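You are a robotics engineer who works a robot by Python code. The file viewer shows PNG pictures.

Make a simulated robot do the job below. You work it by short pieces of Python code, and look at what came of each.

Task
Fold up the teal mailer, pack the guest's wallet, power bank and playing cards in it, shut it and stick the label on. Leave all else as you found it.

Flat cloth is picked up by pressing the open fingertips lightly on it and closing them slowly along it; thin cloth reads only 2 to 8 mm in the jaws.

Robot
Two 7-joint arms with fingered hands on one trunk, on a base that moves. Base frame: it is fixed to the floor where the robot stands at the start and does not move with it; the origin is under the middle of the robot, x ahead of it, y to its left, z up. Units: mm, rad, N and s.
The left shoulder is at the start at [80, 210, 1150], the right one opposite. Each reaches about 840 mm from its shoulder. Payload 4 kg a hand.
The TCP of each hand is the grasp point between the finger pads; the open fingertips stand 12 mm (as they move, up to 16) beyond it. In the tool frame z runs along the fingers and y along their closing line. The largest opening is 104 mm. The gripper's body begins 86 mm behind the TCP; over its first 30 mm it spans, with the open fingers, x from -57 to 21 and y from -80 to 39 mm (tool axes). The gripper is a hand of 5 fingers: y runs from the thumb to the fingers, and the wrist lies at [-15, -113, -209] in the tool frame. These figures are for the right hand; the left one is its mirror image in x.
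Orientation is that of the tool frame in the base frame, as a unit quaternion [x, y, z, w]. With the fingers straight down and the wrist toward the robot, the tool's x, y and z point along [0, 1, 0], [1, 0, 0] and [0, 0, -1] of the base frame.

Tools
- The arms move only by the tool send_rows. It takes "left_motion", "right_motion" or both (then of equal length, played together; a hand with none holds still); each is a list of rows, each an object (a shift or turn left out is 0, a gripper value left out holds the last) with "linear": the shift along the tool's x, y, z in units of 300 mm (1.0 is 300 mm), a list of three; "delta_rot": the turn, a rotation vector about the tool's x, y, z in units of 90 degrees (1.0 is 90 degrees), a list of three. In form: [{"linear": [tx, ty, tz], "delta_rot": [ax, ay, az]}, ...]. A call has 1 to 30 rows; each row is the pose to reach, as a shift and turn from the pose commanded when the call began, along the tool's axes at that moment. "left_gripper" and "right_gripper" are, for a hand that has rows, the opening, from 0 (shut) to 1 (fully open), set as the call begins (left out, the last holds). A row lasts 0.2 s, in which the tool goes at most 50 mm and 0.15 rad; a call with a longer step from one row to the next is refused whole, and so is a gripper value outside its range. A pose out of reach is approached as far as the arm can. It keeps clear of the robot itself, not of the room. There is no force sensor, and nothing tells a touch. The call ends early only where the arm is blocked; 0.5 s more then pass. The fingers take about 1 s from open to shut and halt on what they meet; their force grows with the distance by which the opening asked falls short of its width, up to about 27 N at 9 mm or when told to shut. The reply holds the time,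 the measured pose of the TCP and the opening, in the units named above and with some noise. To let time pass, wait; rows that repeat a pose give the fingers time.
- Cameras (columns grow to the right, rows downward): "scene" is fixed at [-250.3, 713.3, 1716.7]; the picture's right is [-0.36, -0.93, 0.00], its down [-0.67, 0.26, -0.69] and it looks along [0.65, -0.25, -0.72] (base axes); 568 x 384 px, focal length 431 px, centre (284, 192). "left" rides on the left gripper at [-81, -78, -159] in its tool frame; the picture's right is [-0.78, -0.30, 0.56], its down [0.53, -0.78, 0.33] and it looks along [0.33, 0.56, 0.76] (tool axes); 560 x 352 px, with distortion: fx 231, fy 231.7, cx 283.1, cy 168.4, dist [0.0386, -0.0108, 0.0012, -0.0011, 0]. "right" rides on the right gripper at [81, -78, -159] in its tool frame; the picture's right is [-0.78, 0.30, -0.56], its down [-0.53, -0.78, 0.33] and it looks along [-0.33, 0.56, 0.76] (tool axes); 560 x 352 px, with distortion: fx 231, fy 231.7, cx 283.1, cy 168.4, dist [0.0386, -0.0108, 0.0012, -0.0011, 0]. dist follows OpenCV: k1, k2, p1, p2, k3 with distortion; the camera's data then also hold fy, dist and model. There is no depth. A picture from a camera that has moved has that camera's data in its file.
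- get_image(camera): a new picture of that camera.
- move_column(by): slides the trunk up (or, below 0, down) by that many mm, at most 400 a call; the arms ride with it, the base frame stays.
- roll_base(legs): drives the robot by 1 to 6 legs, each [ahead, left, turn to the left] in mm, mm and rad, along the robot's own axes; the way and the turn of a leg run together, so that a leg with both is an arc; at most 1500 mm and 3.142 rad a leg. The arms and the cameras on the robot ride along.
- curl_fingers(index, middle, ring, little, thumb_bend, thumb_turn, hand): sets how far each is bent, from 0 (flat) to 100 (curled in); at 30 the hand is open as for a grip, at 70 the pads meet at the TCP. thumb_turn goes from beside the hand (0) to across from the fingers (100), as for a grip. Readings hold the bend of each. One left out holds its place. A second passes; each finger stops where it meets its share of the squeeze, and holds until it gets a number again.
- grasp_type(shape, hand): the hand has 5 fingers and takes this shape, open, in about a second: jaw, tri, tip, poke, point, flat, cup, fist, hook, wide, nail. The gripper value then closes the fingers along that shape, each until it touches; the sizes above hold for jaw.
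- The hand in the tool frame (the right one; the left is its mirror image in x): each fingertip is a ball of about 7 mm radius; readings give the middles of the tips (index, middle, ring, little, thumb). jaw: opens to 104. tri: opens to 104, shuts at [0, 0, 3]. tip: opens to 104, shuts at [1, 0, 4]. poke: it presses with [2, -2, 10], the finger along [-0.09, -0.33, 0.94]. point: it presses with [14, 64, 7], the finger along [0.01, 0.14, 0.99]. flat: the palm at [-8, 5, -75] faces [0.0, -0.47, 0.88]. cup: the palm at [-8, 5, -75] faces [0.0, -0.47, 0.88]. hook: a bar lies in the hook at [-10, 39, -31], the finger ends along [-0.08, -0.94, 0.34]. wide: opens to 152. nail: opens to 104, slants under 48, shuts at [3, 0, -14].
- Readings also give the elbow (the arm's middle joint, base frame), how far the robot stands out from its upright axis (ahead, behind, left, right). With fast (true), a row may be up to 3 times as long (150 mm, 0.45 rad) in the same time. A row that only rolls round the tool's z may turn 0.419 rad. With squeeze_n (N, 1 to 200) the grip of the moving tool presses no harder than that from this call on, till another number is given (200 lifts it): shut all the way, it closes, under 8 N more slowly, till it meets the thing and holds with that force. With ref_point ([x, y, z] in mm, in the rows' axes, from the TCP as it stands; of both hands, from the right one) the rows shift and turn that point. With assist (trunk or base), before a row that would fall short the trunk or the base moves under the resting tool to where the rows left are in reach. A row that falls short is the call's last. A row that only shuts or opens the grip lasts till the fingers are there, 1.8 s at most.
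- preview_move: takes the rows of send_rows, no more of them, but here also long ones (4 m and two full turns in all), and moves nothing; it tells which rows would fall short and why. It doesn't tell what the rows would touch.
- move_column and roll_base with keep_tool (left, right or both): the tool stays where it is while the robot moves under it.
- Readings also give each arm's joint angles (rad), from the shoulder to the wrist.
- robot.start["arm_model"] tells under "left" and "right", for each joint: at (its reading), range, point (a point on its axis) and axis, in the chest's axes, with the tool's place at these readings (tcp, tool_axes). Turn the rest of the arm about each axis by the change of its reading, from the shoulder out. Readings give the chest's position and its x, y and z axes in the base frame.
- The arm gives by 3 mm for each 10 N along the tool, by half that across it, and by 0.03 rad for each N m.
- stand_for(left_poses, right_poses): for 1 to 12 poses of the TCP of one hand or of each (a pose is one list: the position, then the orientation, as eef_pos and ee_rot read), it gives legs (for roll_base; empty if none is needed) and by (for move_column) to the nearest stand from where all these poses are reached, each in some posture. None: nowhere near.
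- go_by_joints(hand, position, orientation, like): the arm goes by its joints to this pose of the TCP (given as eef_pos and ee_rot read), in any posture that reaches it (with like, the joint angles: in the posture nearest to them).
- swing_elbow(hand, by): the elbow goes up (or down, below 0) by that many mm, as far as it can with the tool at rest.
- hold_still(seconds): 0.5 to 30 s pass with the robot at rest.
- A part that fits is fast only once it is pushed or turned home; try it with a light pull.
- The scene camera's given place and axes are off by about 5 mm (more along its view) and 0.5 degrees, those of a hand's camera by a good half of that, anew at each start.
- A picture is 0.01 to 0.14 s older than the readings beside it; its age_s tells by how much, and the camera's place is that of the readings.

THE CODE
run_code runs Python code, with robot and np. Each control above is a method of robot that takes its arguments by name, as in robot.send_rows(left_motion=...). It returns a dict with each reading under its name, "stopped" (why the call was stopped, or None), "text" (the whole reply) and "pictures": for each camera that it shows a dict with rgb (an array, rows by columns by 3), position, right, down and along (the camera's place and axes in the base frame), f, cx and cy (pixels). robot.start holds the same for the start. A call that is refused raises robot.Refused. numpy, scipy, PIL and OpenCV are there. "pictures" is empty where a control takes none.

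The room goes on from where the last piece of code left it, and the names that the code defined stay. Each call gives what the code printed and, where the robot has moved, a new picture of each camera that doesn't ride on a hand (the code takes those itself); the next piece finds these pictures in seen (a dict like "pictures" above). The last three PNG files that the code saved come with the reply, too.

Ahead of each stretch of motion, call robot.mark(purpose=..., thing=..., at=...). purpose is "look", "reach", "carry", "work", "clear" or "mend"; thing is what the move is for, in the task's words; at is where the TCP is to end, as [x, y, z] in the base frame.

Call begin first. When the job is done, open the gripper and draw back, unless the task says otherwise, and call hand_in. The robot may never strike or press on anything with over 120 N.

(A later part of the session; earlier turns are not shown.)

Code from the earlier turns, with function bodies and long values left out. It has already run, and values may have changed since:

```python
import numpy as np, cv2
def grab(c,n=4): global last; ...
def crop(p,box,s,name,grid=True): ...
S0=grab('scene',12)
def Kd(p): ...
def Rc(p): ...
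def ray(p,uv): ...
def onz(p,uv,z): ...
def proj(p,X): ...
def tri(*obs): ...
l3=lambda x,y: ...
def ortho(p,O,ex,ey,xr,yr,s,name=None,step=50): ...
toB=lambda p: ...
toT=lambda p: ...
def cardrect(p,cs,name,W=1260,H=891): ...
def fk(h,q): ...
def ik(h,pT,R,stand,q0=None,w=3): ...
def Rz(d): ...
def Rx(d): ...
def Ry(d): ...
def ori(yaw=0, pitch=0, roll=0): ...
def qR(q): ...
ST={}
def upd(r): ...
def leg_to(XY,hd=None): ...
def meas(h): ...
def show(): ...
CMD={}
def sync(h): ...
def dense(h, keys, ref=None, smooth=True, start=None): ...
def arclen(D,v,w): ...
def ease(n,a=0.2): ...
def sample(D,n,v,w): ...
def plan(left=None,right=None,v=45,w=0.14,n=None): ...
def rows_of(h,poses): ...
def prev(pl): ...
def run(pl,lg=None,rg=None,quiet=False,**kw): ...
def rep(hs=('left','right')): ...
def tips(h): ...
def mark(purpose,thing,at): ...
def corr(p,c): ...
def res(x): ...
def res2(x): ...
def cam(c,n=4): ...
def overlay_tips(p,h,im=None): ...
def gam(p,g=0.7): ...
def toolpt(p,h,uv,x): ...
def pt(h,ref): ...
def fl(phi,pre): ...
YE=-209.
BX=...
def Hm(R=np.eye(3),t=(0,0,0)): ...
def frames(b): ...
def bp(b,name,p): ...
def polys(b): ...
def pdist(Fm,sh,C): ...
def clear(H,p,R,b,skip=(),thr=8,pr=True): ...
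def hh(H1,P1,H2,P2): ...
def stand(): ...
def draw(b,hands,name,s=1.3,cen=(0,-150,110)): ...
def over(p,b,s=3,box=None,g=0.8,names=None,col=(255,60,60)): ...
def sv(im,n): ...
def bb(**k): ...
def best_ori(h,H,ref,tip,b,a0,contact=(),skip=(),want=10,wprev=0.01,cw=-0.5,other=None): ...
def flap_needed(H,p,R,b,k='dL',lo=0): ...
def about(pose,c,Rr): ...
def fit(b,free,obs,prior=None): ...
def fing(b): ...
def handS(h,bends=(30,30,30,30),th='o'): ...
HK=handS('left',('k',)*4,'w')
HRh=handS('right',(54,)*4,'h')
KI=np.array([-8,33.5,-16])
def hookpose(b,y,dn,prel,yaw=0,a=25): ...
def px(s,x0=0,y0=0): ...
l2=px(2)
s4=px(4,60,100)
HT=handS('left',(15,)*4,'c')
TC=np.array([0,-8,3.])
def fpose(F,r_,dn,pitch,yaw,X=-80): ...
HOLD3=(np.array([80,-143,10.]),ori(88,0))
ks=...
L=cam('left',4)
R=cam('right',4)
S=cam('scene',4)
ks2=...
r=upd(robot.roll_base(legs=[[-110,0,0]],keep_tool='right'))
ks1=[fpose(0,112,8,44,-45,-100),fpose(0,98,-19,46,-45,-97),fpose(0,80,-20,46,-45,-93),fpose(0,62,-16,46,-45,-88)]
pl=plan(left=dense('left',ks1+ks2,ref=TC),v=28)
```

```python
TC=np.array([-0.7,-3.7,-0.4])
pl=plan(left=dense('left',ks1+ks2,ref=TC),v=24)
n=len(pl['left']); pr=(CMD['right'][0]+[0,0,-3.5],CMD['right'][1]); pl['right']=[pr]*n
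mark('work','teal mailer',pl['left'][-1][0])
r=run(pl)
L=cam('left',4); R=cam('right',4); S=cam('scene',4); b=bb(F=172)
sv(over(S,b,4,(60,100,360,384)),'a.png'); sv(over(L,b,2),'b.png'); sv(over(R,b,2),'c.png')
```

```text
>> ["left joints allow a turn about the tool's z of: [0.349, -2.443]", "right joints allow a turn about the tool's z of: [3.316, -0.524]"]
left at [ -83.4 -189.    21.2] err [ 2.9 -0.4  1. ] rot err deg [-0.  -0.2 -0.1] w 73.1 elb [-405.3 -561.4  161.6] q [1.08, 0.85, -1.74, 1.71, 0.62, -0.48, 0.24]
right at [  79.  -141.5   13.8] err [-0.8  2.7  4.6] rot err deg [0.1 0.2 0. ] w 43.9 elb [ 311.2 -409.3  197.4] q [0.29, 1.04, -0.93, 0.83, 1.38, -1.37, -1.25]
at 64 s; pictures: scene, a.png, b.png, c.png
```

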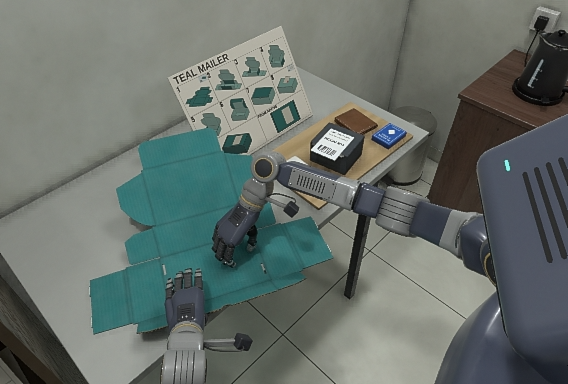

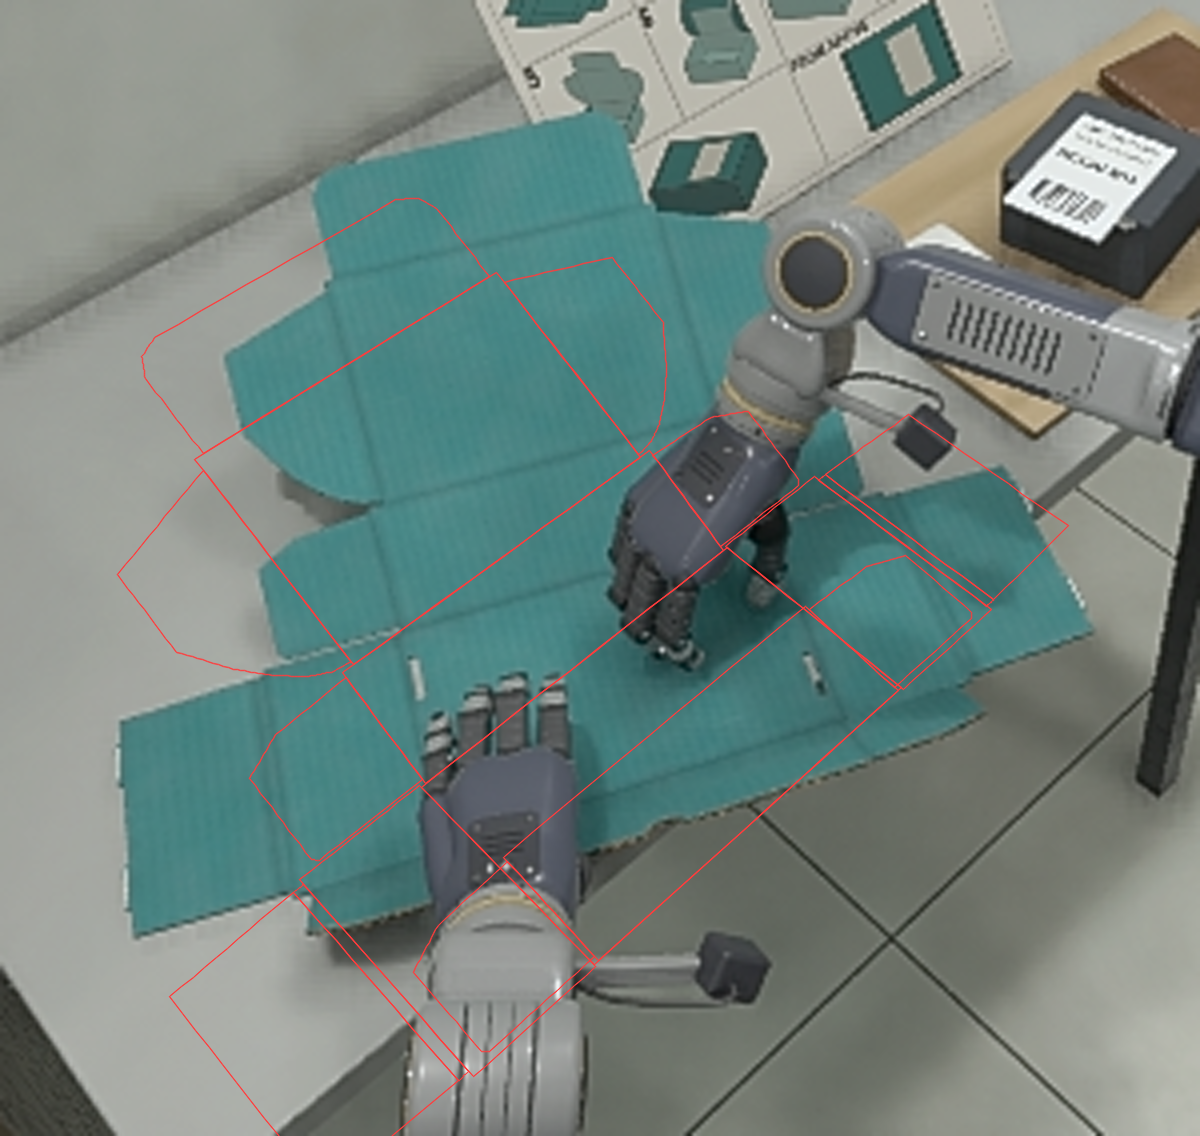

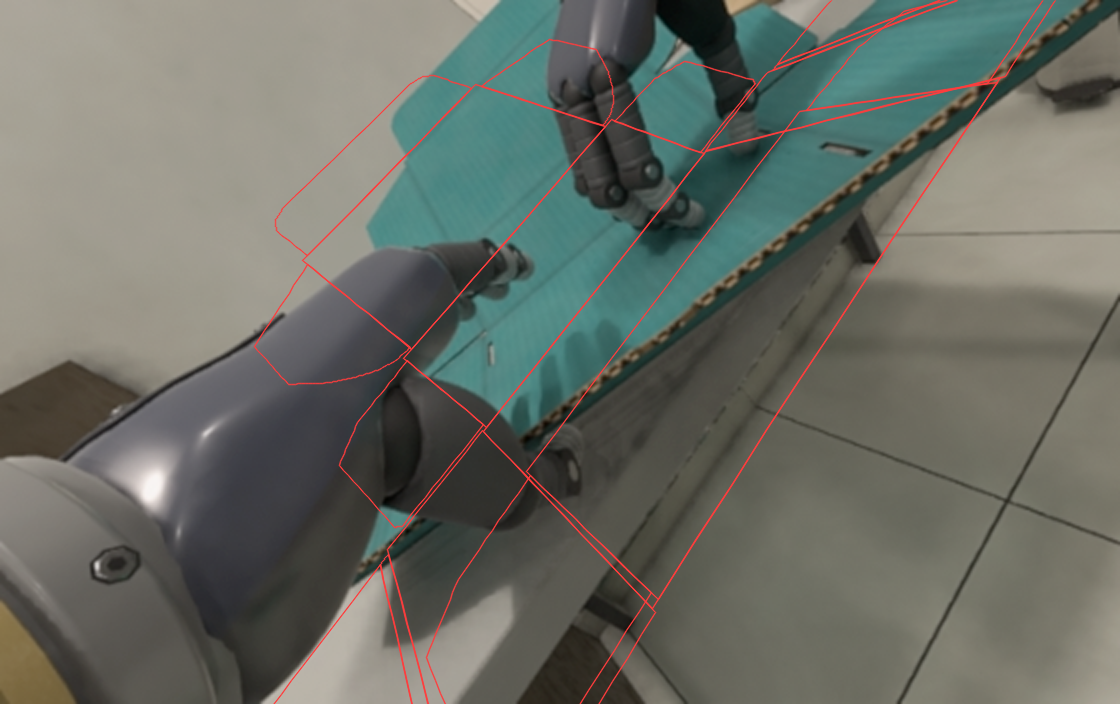

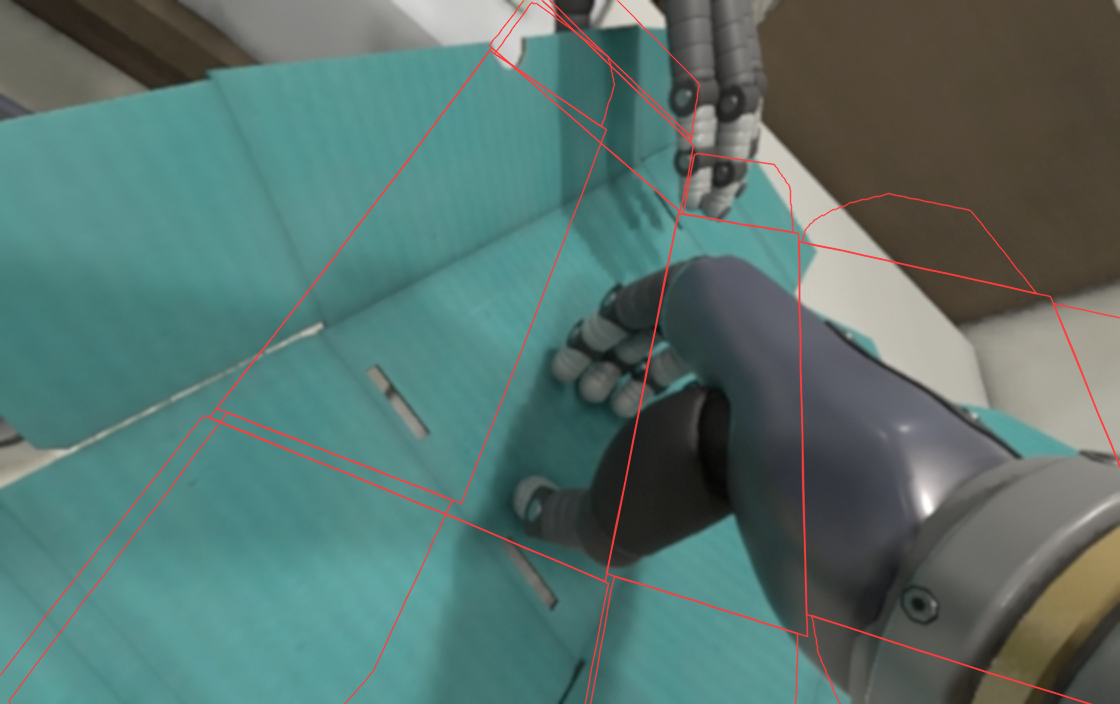

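```python
b7=fit(bb(F=45,yaw=-25,x=20,y=-135),['x','y','yaw','F','K','lid'],[(S,'floor',(-112,41),s4(417,679)),(S,'floor',(112,-41),s4(814,672)),(S,'iL',(70.5,77),s4(120,720)),(S,'iL',(-70.5,77),s4(134,936)),(S,'iR',(-70.5,77),s4(1002,465)),(S,'iR',(70.5,77),s4(1092,631)),
(S,'eFR',(-72,62),s4(984,713)),(S,'eFL',(72,62),s4(309,933)),(S,'dL',(-70,117),s4(224,356)),(S,'lid',(-107.5,151),s4(325,281)),(S,'lid',(107.5,151),s4(653,202)),(S,'eKL',(-72,62),s4(259,571)),
(R,'floor',(112,-41),l2(398,401)),(R,'floor',(112,41),l2(531,573)),(R,'F',(-115,79),l2(209,71)),(L,'floor',(112,-41),l2(846,149))])
sv(over(S,b7,4,(60,10,360,384)),'a.png')
print(polys(b7)['tuck'],polys(b7)['dR'])
d=np.abs(S['rgb'].astype(int)-S0['rgb'].astype(int)).max(2); sv(cv2.resize(np.clip(d*4,0,255).astype(np.uint8)[10:220,150:440],None,fx=4,fy=4),'b.png')
print(tips('left'))
```

```text
{'x': 12.0, 'y': -119.0, 'yaw': -25.2, 'F': 39.6, 'K': 23.6, 'lid': 12.0} rms 0.51
[[ 34.5 168.8 119.8]
 [219.1  82.  119.8]
 [238.2 122.5 151.8]
 [236.9 133.9 158.8]
 [228.1 143.4 162.3]
 [ 76.1 214.9 162.3]
 [ 63.1 215.6 158.8]
 [ 53.5 209.3 151.8]] [[173.3 -28.5  34.3]
 [184.8 -32.1  35.4]
 [197.8 -32.8  38.9]
 [214.6 -29.9  45.9]
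 [232.5 -24.8  54.6]
 [257.7 -13.4  69.8]
 [276.4  26.4 101.2]
 [221.4  73.8 115.2]]
[[ -38.5 -136.8   61. ]
 [ -49.9 -120.    58.3]
 [ -69.2 -113.6   62.2]
 [ -97.2 -118.9   72.8]
 [ -87.4 -194.8   18.2]]
at 64 s; pictures: a.png, b.png
```

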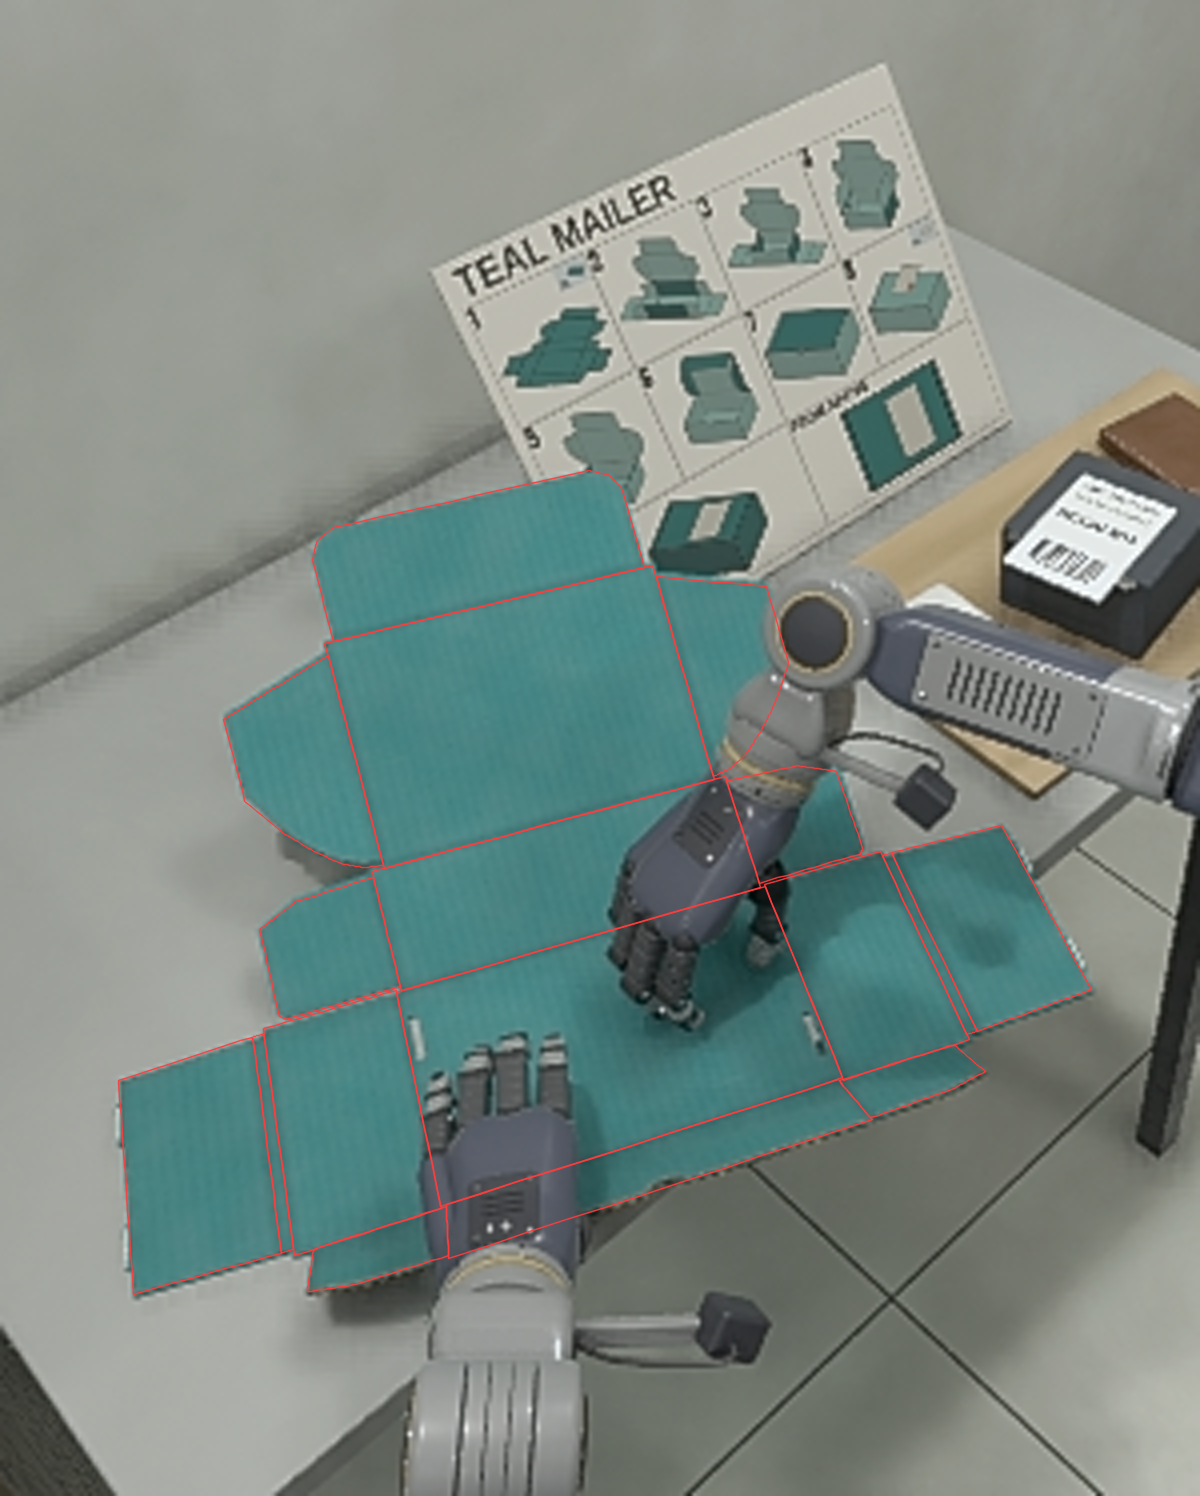

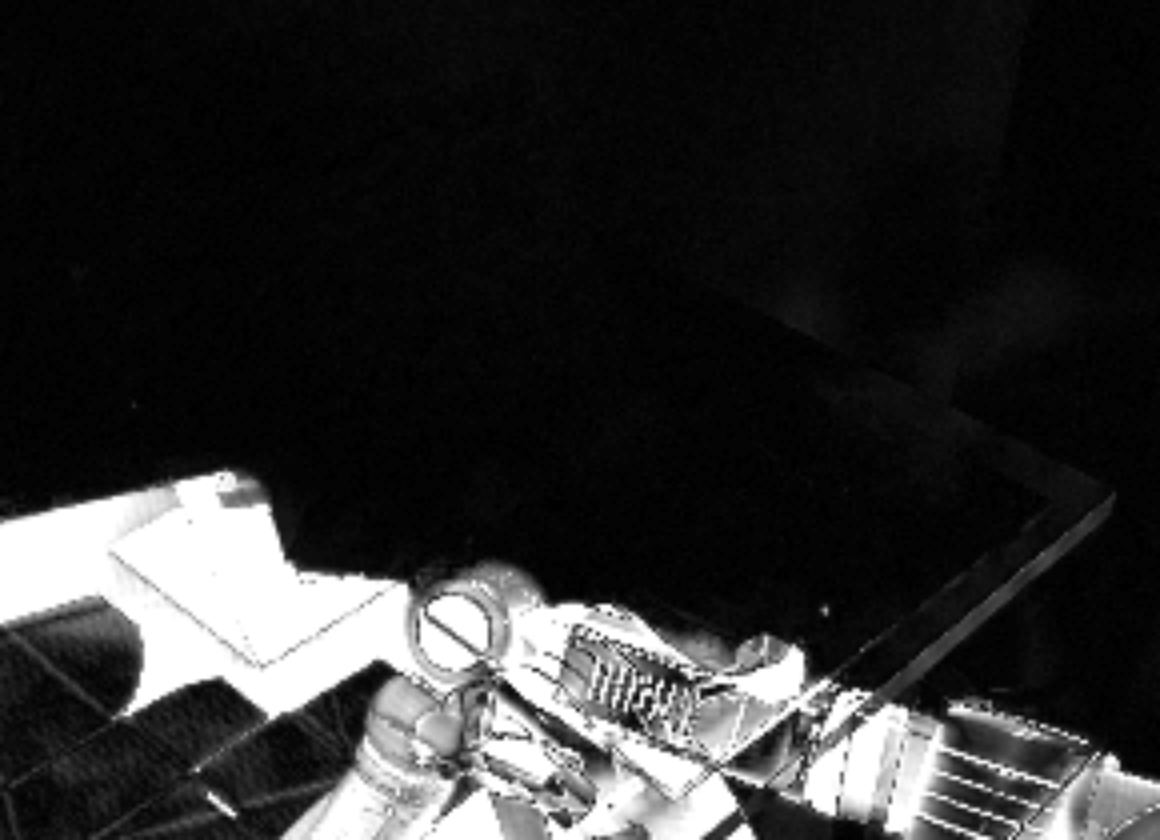

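```python
b7=fit(b7,['x','y','yaw','F','K','lid'],[(S,'floor',(-112,41),s4(417,679)),(S,'floor',(112,-41),s4(814,672)),(S,'iL',(70.5,77),s4(120,720)),(S,'iL',(-70.5,77),s4(134,936)),(S,'iR',(-70.5,77),s4(1002,465)),(S,'iR',(70.5,77),s4(1092,631)),
(S,'eFR',(-72,62),s4(984,713)),(S,'eFL',(72,62),s4(309,933)),(S,'dL',(-70,117),s4(224,356)),(S,'lid',(-107.5,151),s4(325,281)),(S,'lid',(107.5,151),s4(653,202)),(S,'eKL',(-72,62),s4(259,571)),
(R,'floor',(112,-41),l2(398,401)),(R,'floor',(112,41),l2(531,573)),(R,'F',(-115,79),l2(209,71)),(L,'floor',(112,-41),l2(846,149)),(L,'dL',(-70,117),l2(367,228)),(L,'lid',(-107.5,151),l2(404,160)),(L,'eKR',(72,62),l2(766,4)),(L,'eKL',(-3,3),l2(487,333))])
BX.update(b7)
def W(p,b=None): b=b or BX; return Rz(b['yaw'])@np.array(p,float)+[b['x'],b['y'],0]
def Wo(yaw=0,pitch=0,roll=0,b=None): return Rz((b or BX)['yaw'])@ori(yaw,pitch,roll)
def fpose(F,r_,dn,pitch,yaw,X=-70): return bp(bb(F=F),'F',(-X,r_,dn)),Wo(yaw,pitch)
HRo=handS('right',(30,)*4,'o'); sync('left')
HOLD4=(W([45,30,8.]),Wo(88,0))
ks2=[fpose(F,61,dn,pi,yw) for F,dn,pi,yw in[(50,-10,38,-12),(70,-9,36,-12),(90,-9,34,-12),(110,-9,31,-11),(130,-9,28,-10),(150,-9,26,-10),(173,-9,24,-10)]]
for tip,R_ in ks2: print(hh(HT,(tip-R_@TC,R_),HRo,HOLD4),end=' ')
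print(clear(HRo,*HOLD4,bb(F=173),thr=15),clear(HRo,*HOLD4,bb(F=150),thr=15))
pl=plan(left=dense('left',[fpose(32,52,-16,36,-11,-64),fpose(28,62,-14,40,-12)],ref=TC),right=dense('right',[(meas('right')[0]+[0,0,14],None),(W([50,28,28]),Wo(90,0)),(W([45,30,24]),Wo(88,0))]),v=14,w=0.1)
prev(pl)
mark('mend','teal mailer',HOLD4[0])
r=run(pl,rg=1.0)
r=run(plan(right=dense('right',[HOLD4]),v=8)); print(tips('right'))
L=cam('left',4); R=cam('right',4); S=cam('scene',4); b=BX
sv(over(S,b,4,(60,100,360,384)),'a.png'); sv(over(L,b,2),'b.png'); sv(over(R,b,2),'c.png')
```

```text
{'x': 12.0, 'y': -119.2, 'yaw': -25.2, 'F': 39.9, 'K': 30.5, 'lid': 2.0} rms 0.69
(90, np.str_('index3'), np.str_('palm')) (79, np.str_('index3'), np.str_('palm')) (68, np.str_('index3'), np.str_('palm')) (58, np.str_('index3'), np.str_('palm')) (53, np.str_('index3'), np.str_('index1')) (45, np.str_('index3'), np.str_('middle1')) (34, np.str_('index3'), np.str_('ring1')) floor:-5(index3) K:11(ring3) oR:5(thumb3) table:-3(index3) floor:-5(index3) K:11(ring3) oR:5(thumb3) table:-3(index3)
preview 7 rows: every row is in reach
left fingertips at the last pose, as now bent (base frame): [[274.0, 713.0, 919.0], [285.0, 730.0, 918.0], [283.0, 750.0, 920.0], [267.0, 776.0, 924.0], [216.0, 740.0, 858.0]]
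right fingertips at the last pose, as now bent (base frame): [[380.0, 645.0, 862.0], [397.0, 643.0, 862.0], [413.0, 643.0, 866.0], [429.0, 643.0, 878.0], [383.0, 586.0, 863.0]]
  >> ["left joints allow a turn about the tool's z of: [4.712, -0.524]", "right joints allow a turn about the tool's z of: [2.618, -0.698]"]
left at [-110.2 -212.    20.6] err [-1.5 -0.7  0.3] rot err deg [-0.2  0.  -0.1] w 69.1 elb [-437.3 -606.3  188.4] q [1.32, 0.93, -2.05, 1.68, 0.69, 0.08, 0.15]
right at [  65.2 -113.3   24.8] err [-0.3 -2.1  0.8] rot err deg [0.  0.1 0.1] w 97.2 elb [ 306.6 -417.   187.7] q [0.3, 1.0, -0.93, 0.97, 1.16, -1.18, -0.73]
  >> ["right joints allow a turn about the tool's z of: [2.618, -0.698]"]
right at [  65.3 -111.3   13. ] err [-0.2 -0.   5. ] rot err deg [0.5 0.7 0.2] w 97.1 elb [ 310.1 -419.9  181. ] q [0.3, 0.99, -0.95, 0.94, 1.18, -1.13, -0.76]
[[  10.3  -90.2   10.6]
 [  17.4  -75.7    9.2]
 [  25.2  -59.8   13. ]
 [  34.8  -48.7   32.8]
 [ 118.1 -138.2   11.1]]
at 74 s; pictures: scene, a.png, b.png, c.png
```

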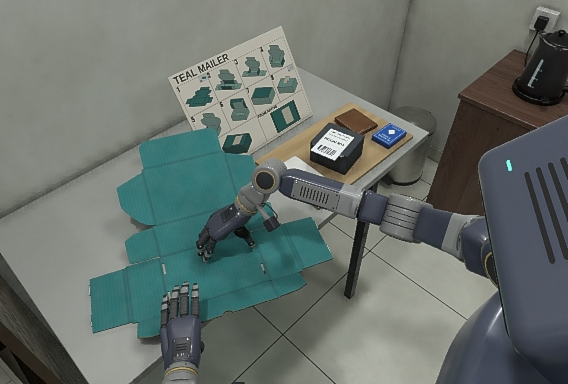

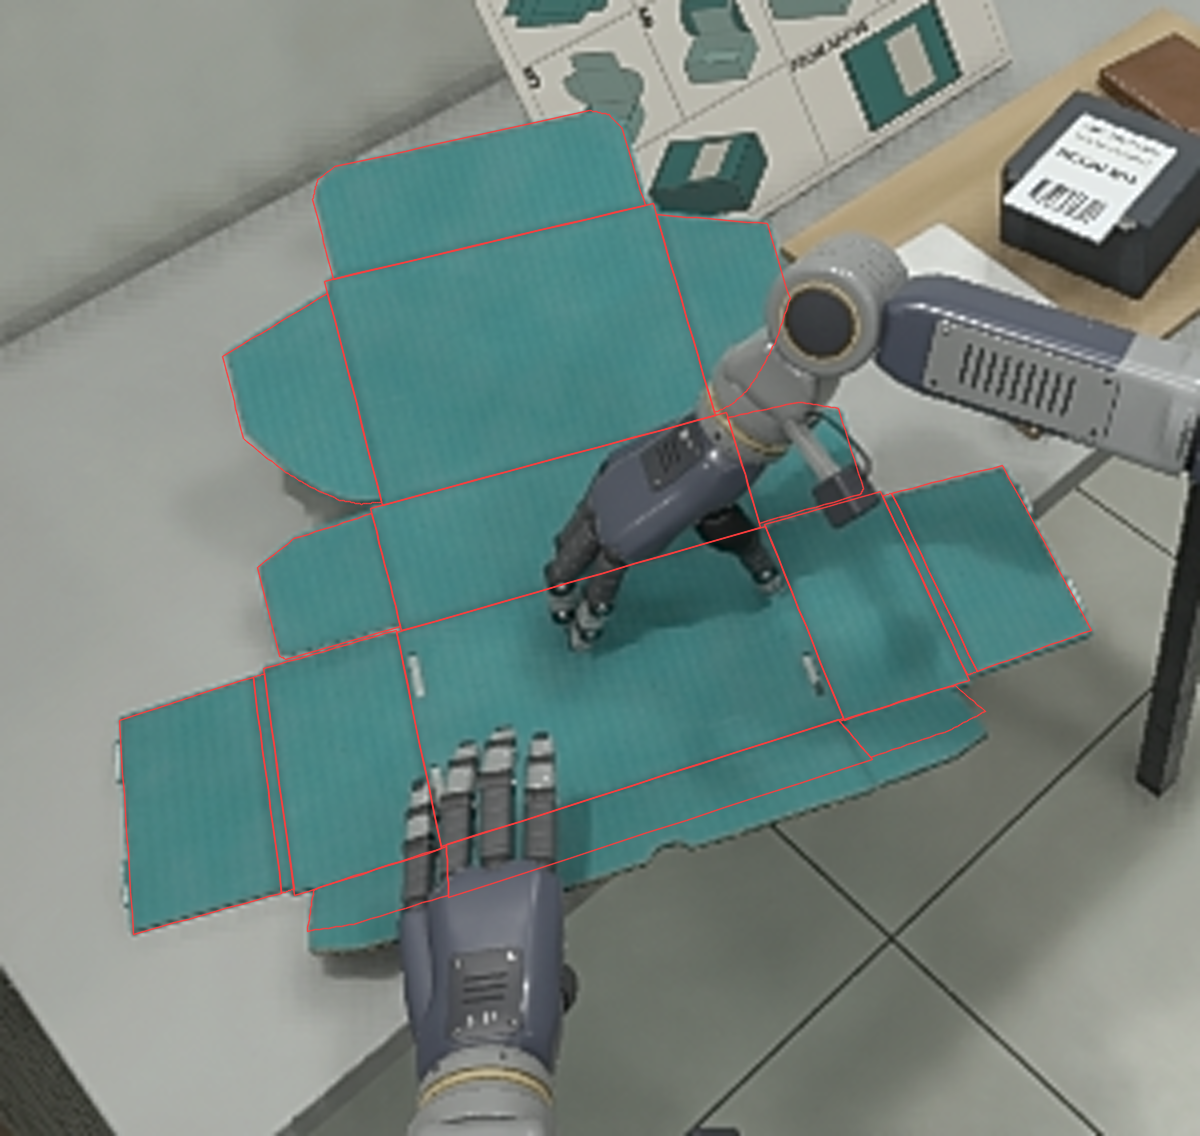

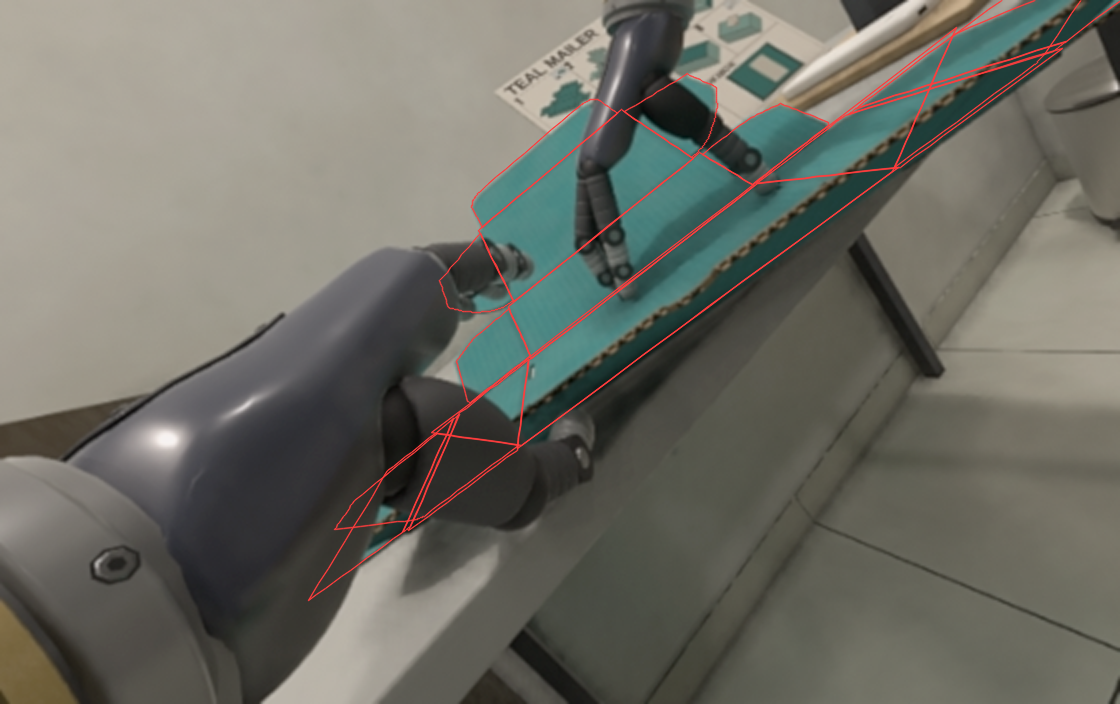

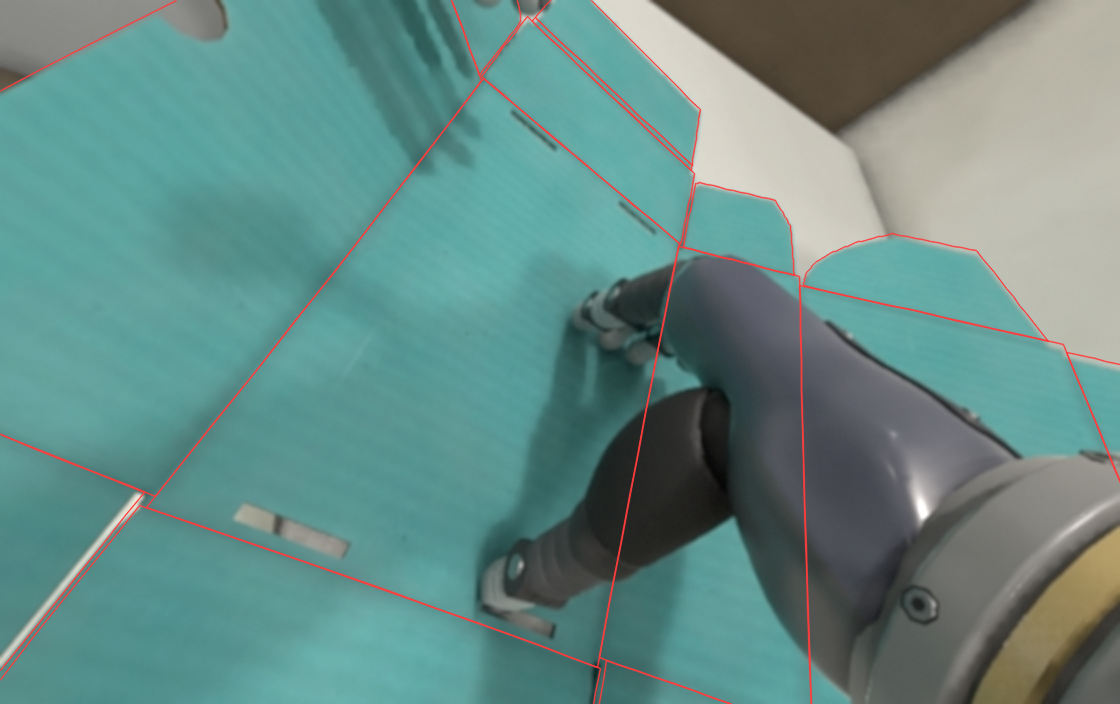

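```python
sync('left')
ks2=[fpose(F,62,dn,pi,yw) for F,dn,pi,yw in[(45,-11,38,-12),(62,-10,37,-12),(80,-9,35,-12),(100,-9,33,-12)]]
pl=plan(left=dense('left',ks2,ref=TC),v=18)
mark('work','teal mailer',pl['left'][-1][0])
r=run(pl); rep(['right'])
L=cam('left',4); R=cam('right',4); S=cam('scene',4); b=bb(F=100)
sv(over(S,b,4,(60,100,360,384)),'a.png'); sv(over(L,b,2),'b.png'); sv(over(R,b,2),'c.png')
```

```text
>> ["left joints allow a turn about the tool's z of: [5.236, -4.189]"]
left at [ -83.  -152.3   67.1] err [-1.4  1.5  1.3] rot err deg [0.2 0.2 0.2] w 71.9 elb [-427.1 -529.1  206.5] q [1.01, 1.01, -1.74, 1.63, 0.77, -0.24, 0.24]
right at [  64.4 -109.9   12.5] err [-1.2  1.4  4.5] rot err deg [ 0.8  0.6 -0.6] w 95.8 elb [ 308.9 -422.7  186.5] q [0.3, 0.99, -0.95, 0.95, 1.18, -1.13, -0.75]
at 77 s; pictures: scene, a.png, b.png, c.png
```

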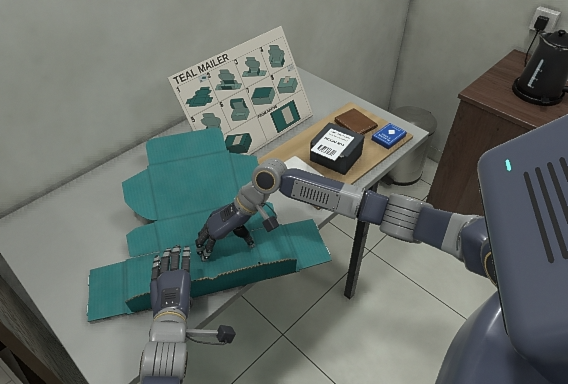

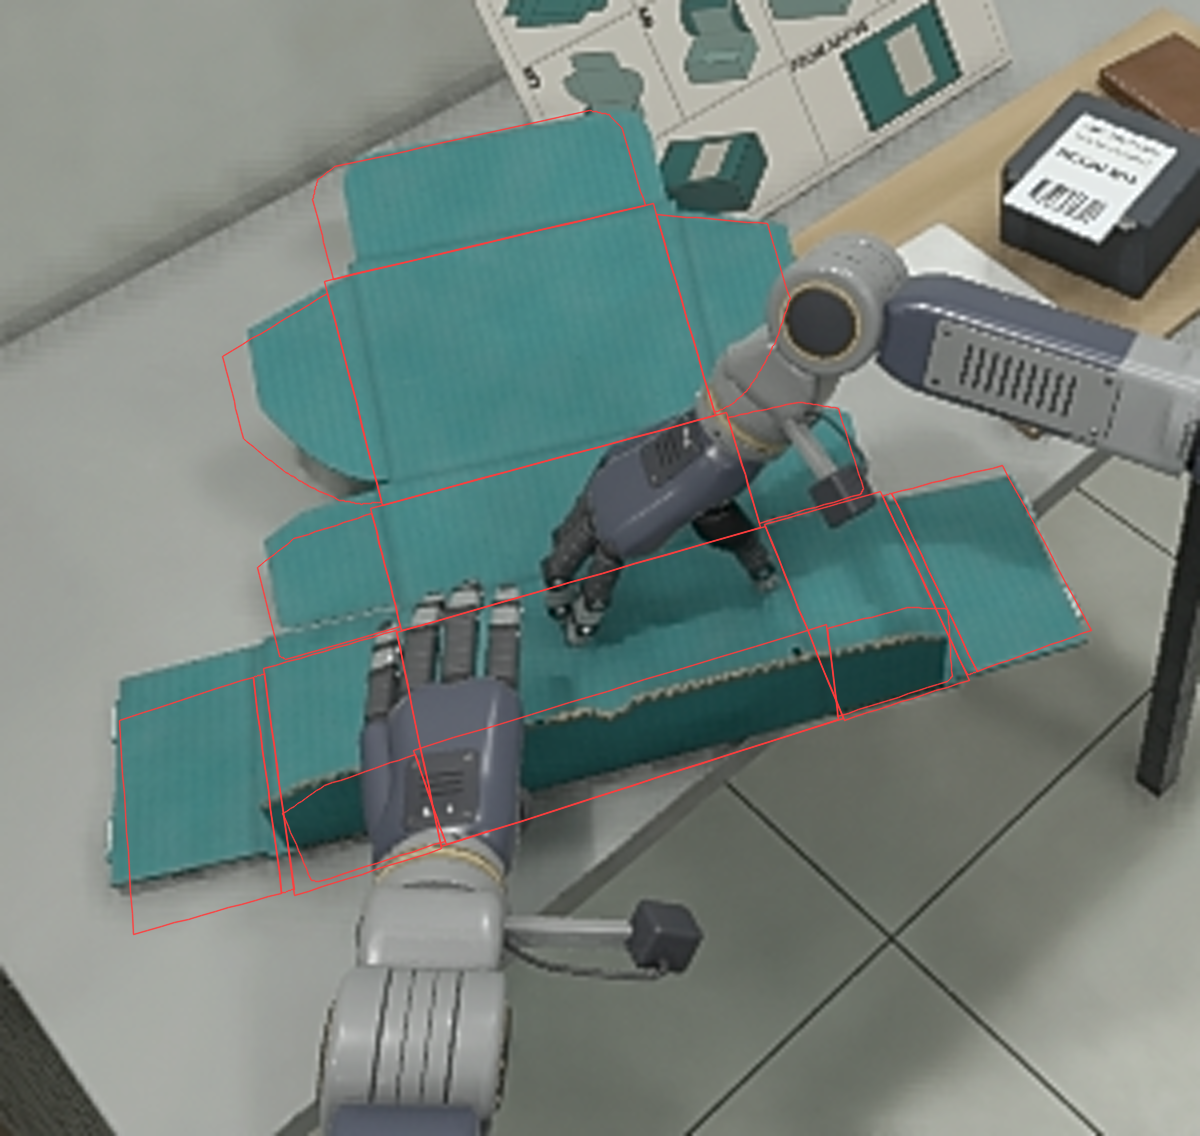

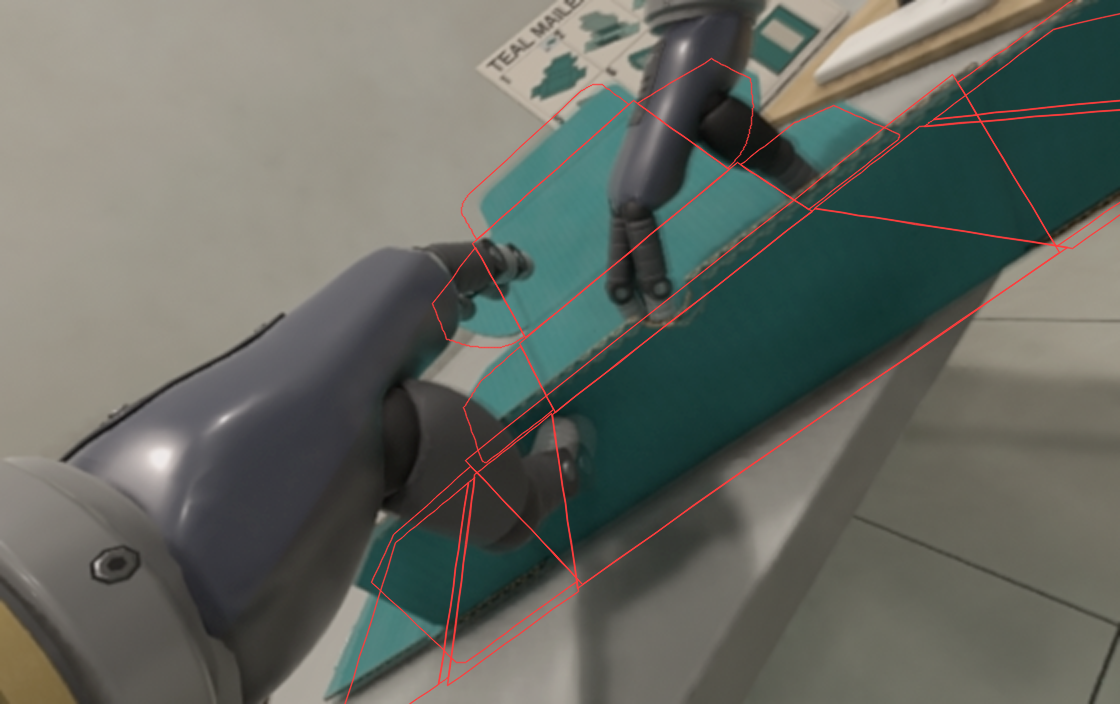

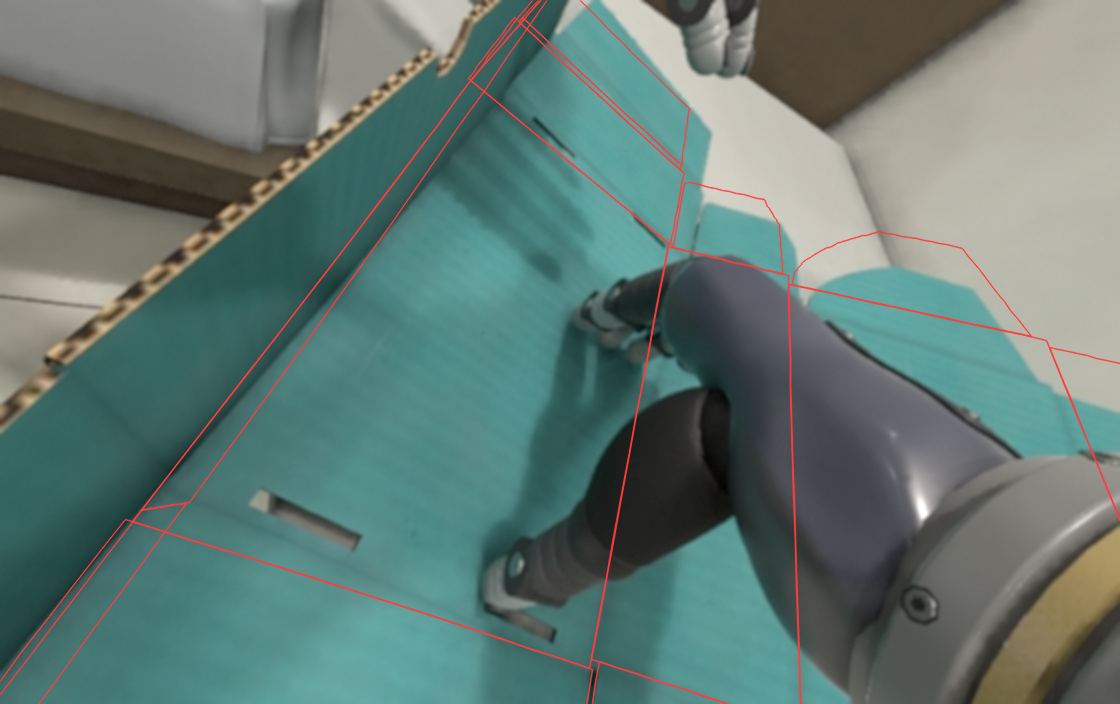

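```python
import inspect
BX.update(tb=0.,rl=0.,z=0.)
def frames(b):
    E=Hm(t=(0,YE,0))@Hm(Rx(b['tilt']))@Hm(t=(0,-YE,0))
    B=E@Hm(Rz(b['yaw']),(b['x'],b['y'],1.5+b.get('z',0)))@Hm(Ry(b.get('rl',0)))@Hm(t=(0,76.5,0))@Hm(Rx(-b.get('tb',0)))@Hm(t=(0,-76.5,0)); F={'floor':B}
    F['F']=B@Hm(Rz(180))@Hm(Rx(b['F']),(0,76.5,0)); F['K']=B@Hm(Rx(b['K']),(0,76.5,0))
    F['eFL']=F['F']@Hm(Ry(-b['eFL']),(115,0,0)); F['eFR']=F['F']@Hm(Ry(b['eFR']),(-115,0,0))
    F['eKR']=F['K']@Hm(Ry(-b['eKR']),(115,0,0)); F['eKL']=F['K']@Hm(Ry(b['eKL']),(-115,0,0))
    F['lid']=F['K']@Hm(Rx(b['lid']),(0,79,0)); F['tuck']=F['lid']@Hm(Rx(b['tuck']),(0,149,0))
    F['dR']=F['lid']@Hm(Ry(-b['dR']),(107.5,0,0)); F['dL']=F['lid']@Hm(Ry(b['dL']),(-107.5,0,0))
    for s,a in(('R',-90),('L',90)):
        F['o'+s]=B@Hm(Rz(a))@Hm(Rx(b['o'+s]),(0,118,0)); F['s'+s]=F['o'+s]@Hm(Rx(b['s'+s]),(0,79.5,0)); F['i'+s]=F['s'+s]@Hm(Rx(b['i'+s]),(0,6.5,0))
    return F
L=cam('left',3); R=cam('right',3); S=cam('scene',3)
b8=fit(bb(F=88,yaw=-29),['x','y','yaw','F','K','lid','tb','rl','z'],[(S,'iL',(70.5,77),s4(121,680)),(S,'iL',(-70.5,77),s4(111,885)),(S,'iR',(-70.5,77),s4(1004,474)),(S,'iR',(70.5,77),s4(1088,641)),
(S,'eFR',(-72,62),s4(947,639)),(S,'eFL',(72,62),s4(261,806)),(S,'dL',(-70,117),s4(247,329)),(S,'lid',(-107.5,151),s4(349,262)),(S,'eKL',(-72,62),s4(264,541)),
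(R,'floor',(112,-41),l2(306,520)),(R,'F',(-115,79),l2(48,358)),(R,'floor',(-112,-41),l2(553,137)),(R,'iL',(70.5,77),l2(712,133)),(L,'iL',(-70.5,77),l2(325,697)),(L,'eFL',(72,62),l2(355,588))])
sv(over(S,b8,4,(60,100,360,384)),'a.png'); sv(over(L,b8,2),'b.png'); sv(over(R,b8,2),'c.png')
print('thumb in wall frame',(np.linalg.inv(frames(b8)['F'])@np.r_[tips('left')[4],1])[:3],ST['left_fingertips'][4],tips('right'))
```

```text
{'x': 12.7, 'y': -109.4, 'yaw': -29.3, 'F': 79.9, 'K': 27.9, 'lid': 4.5, 'tb': 2.0, 'rl': 0.0, 'z': 0.2} rms 0.97
thumb in wall frame [60.5 60.9 -7.7] [-3.2, -7.2, -3.6] [[   9.7  -88.    10.2]
 [  17.1  -70.6   10.5]
 [  25.1  -57.9   12.8]
 [  34.8  -47.    32.6]
 [ 116.4 -137.5   10.5]]
at 77 s; pictures: a.png, b.png, c.png
```

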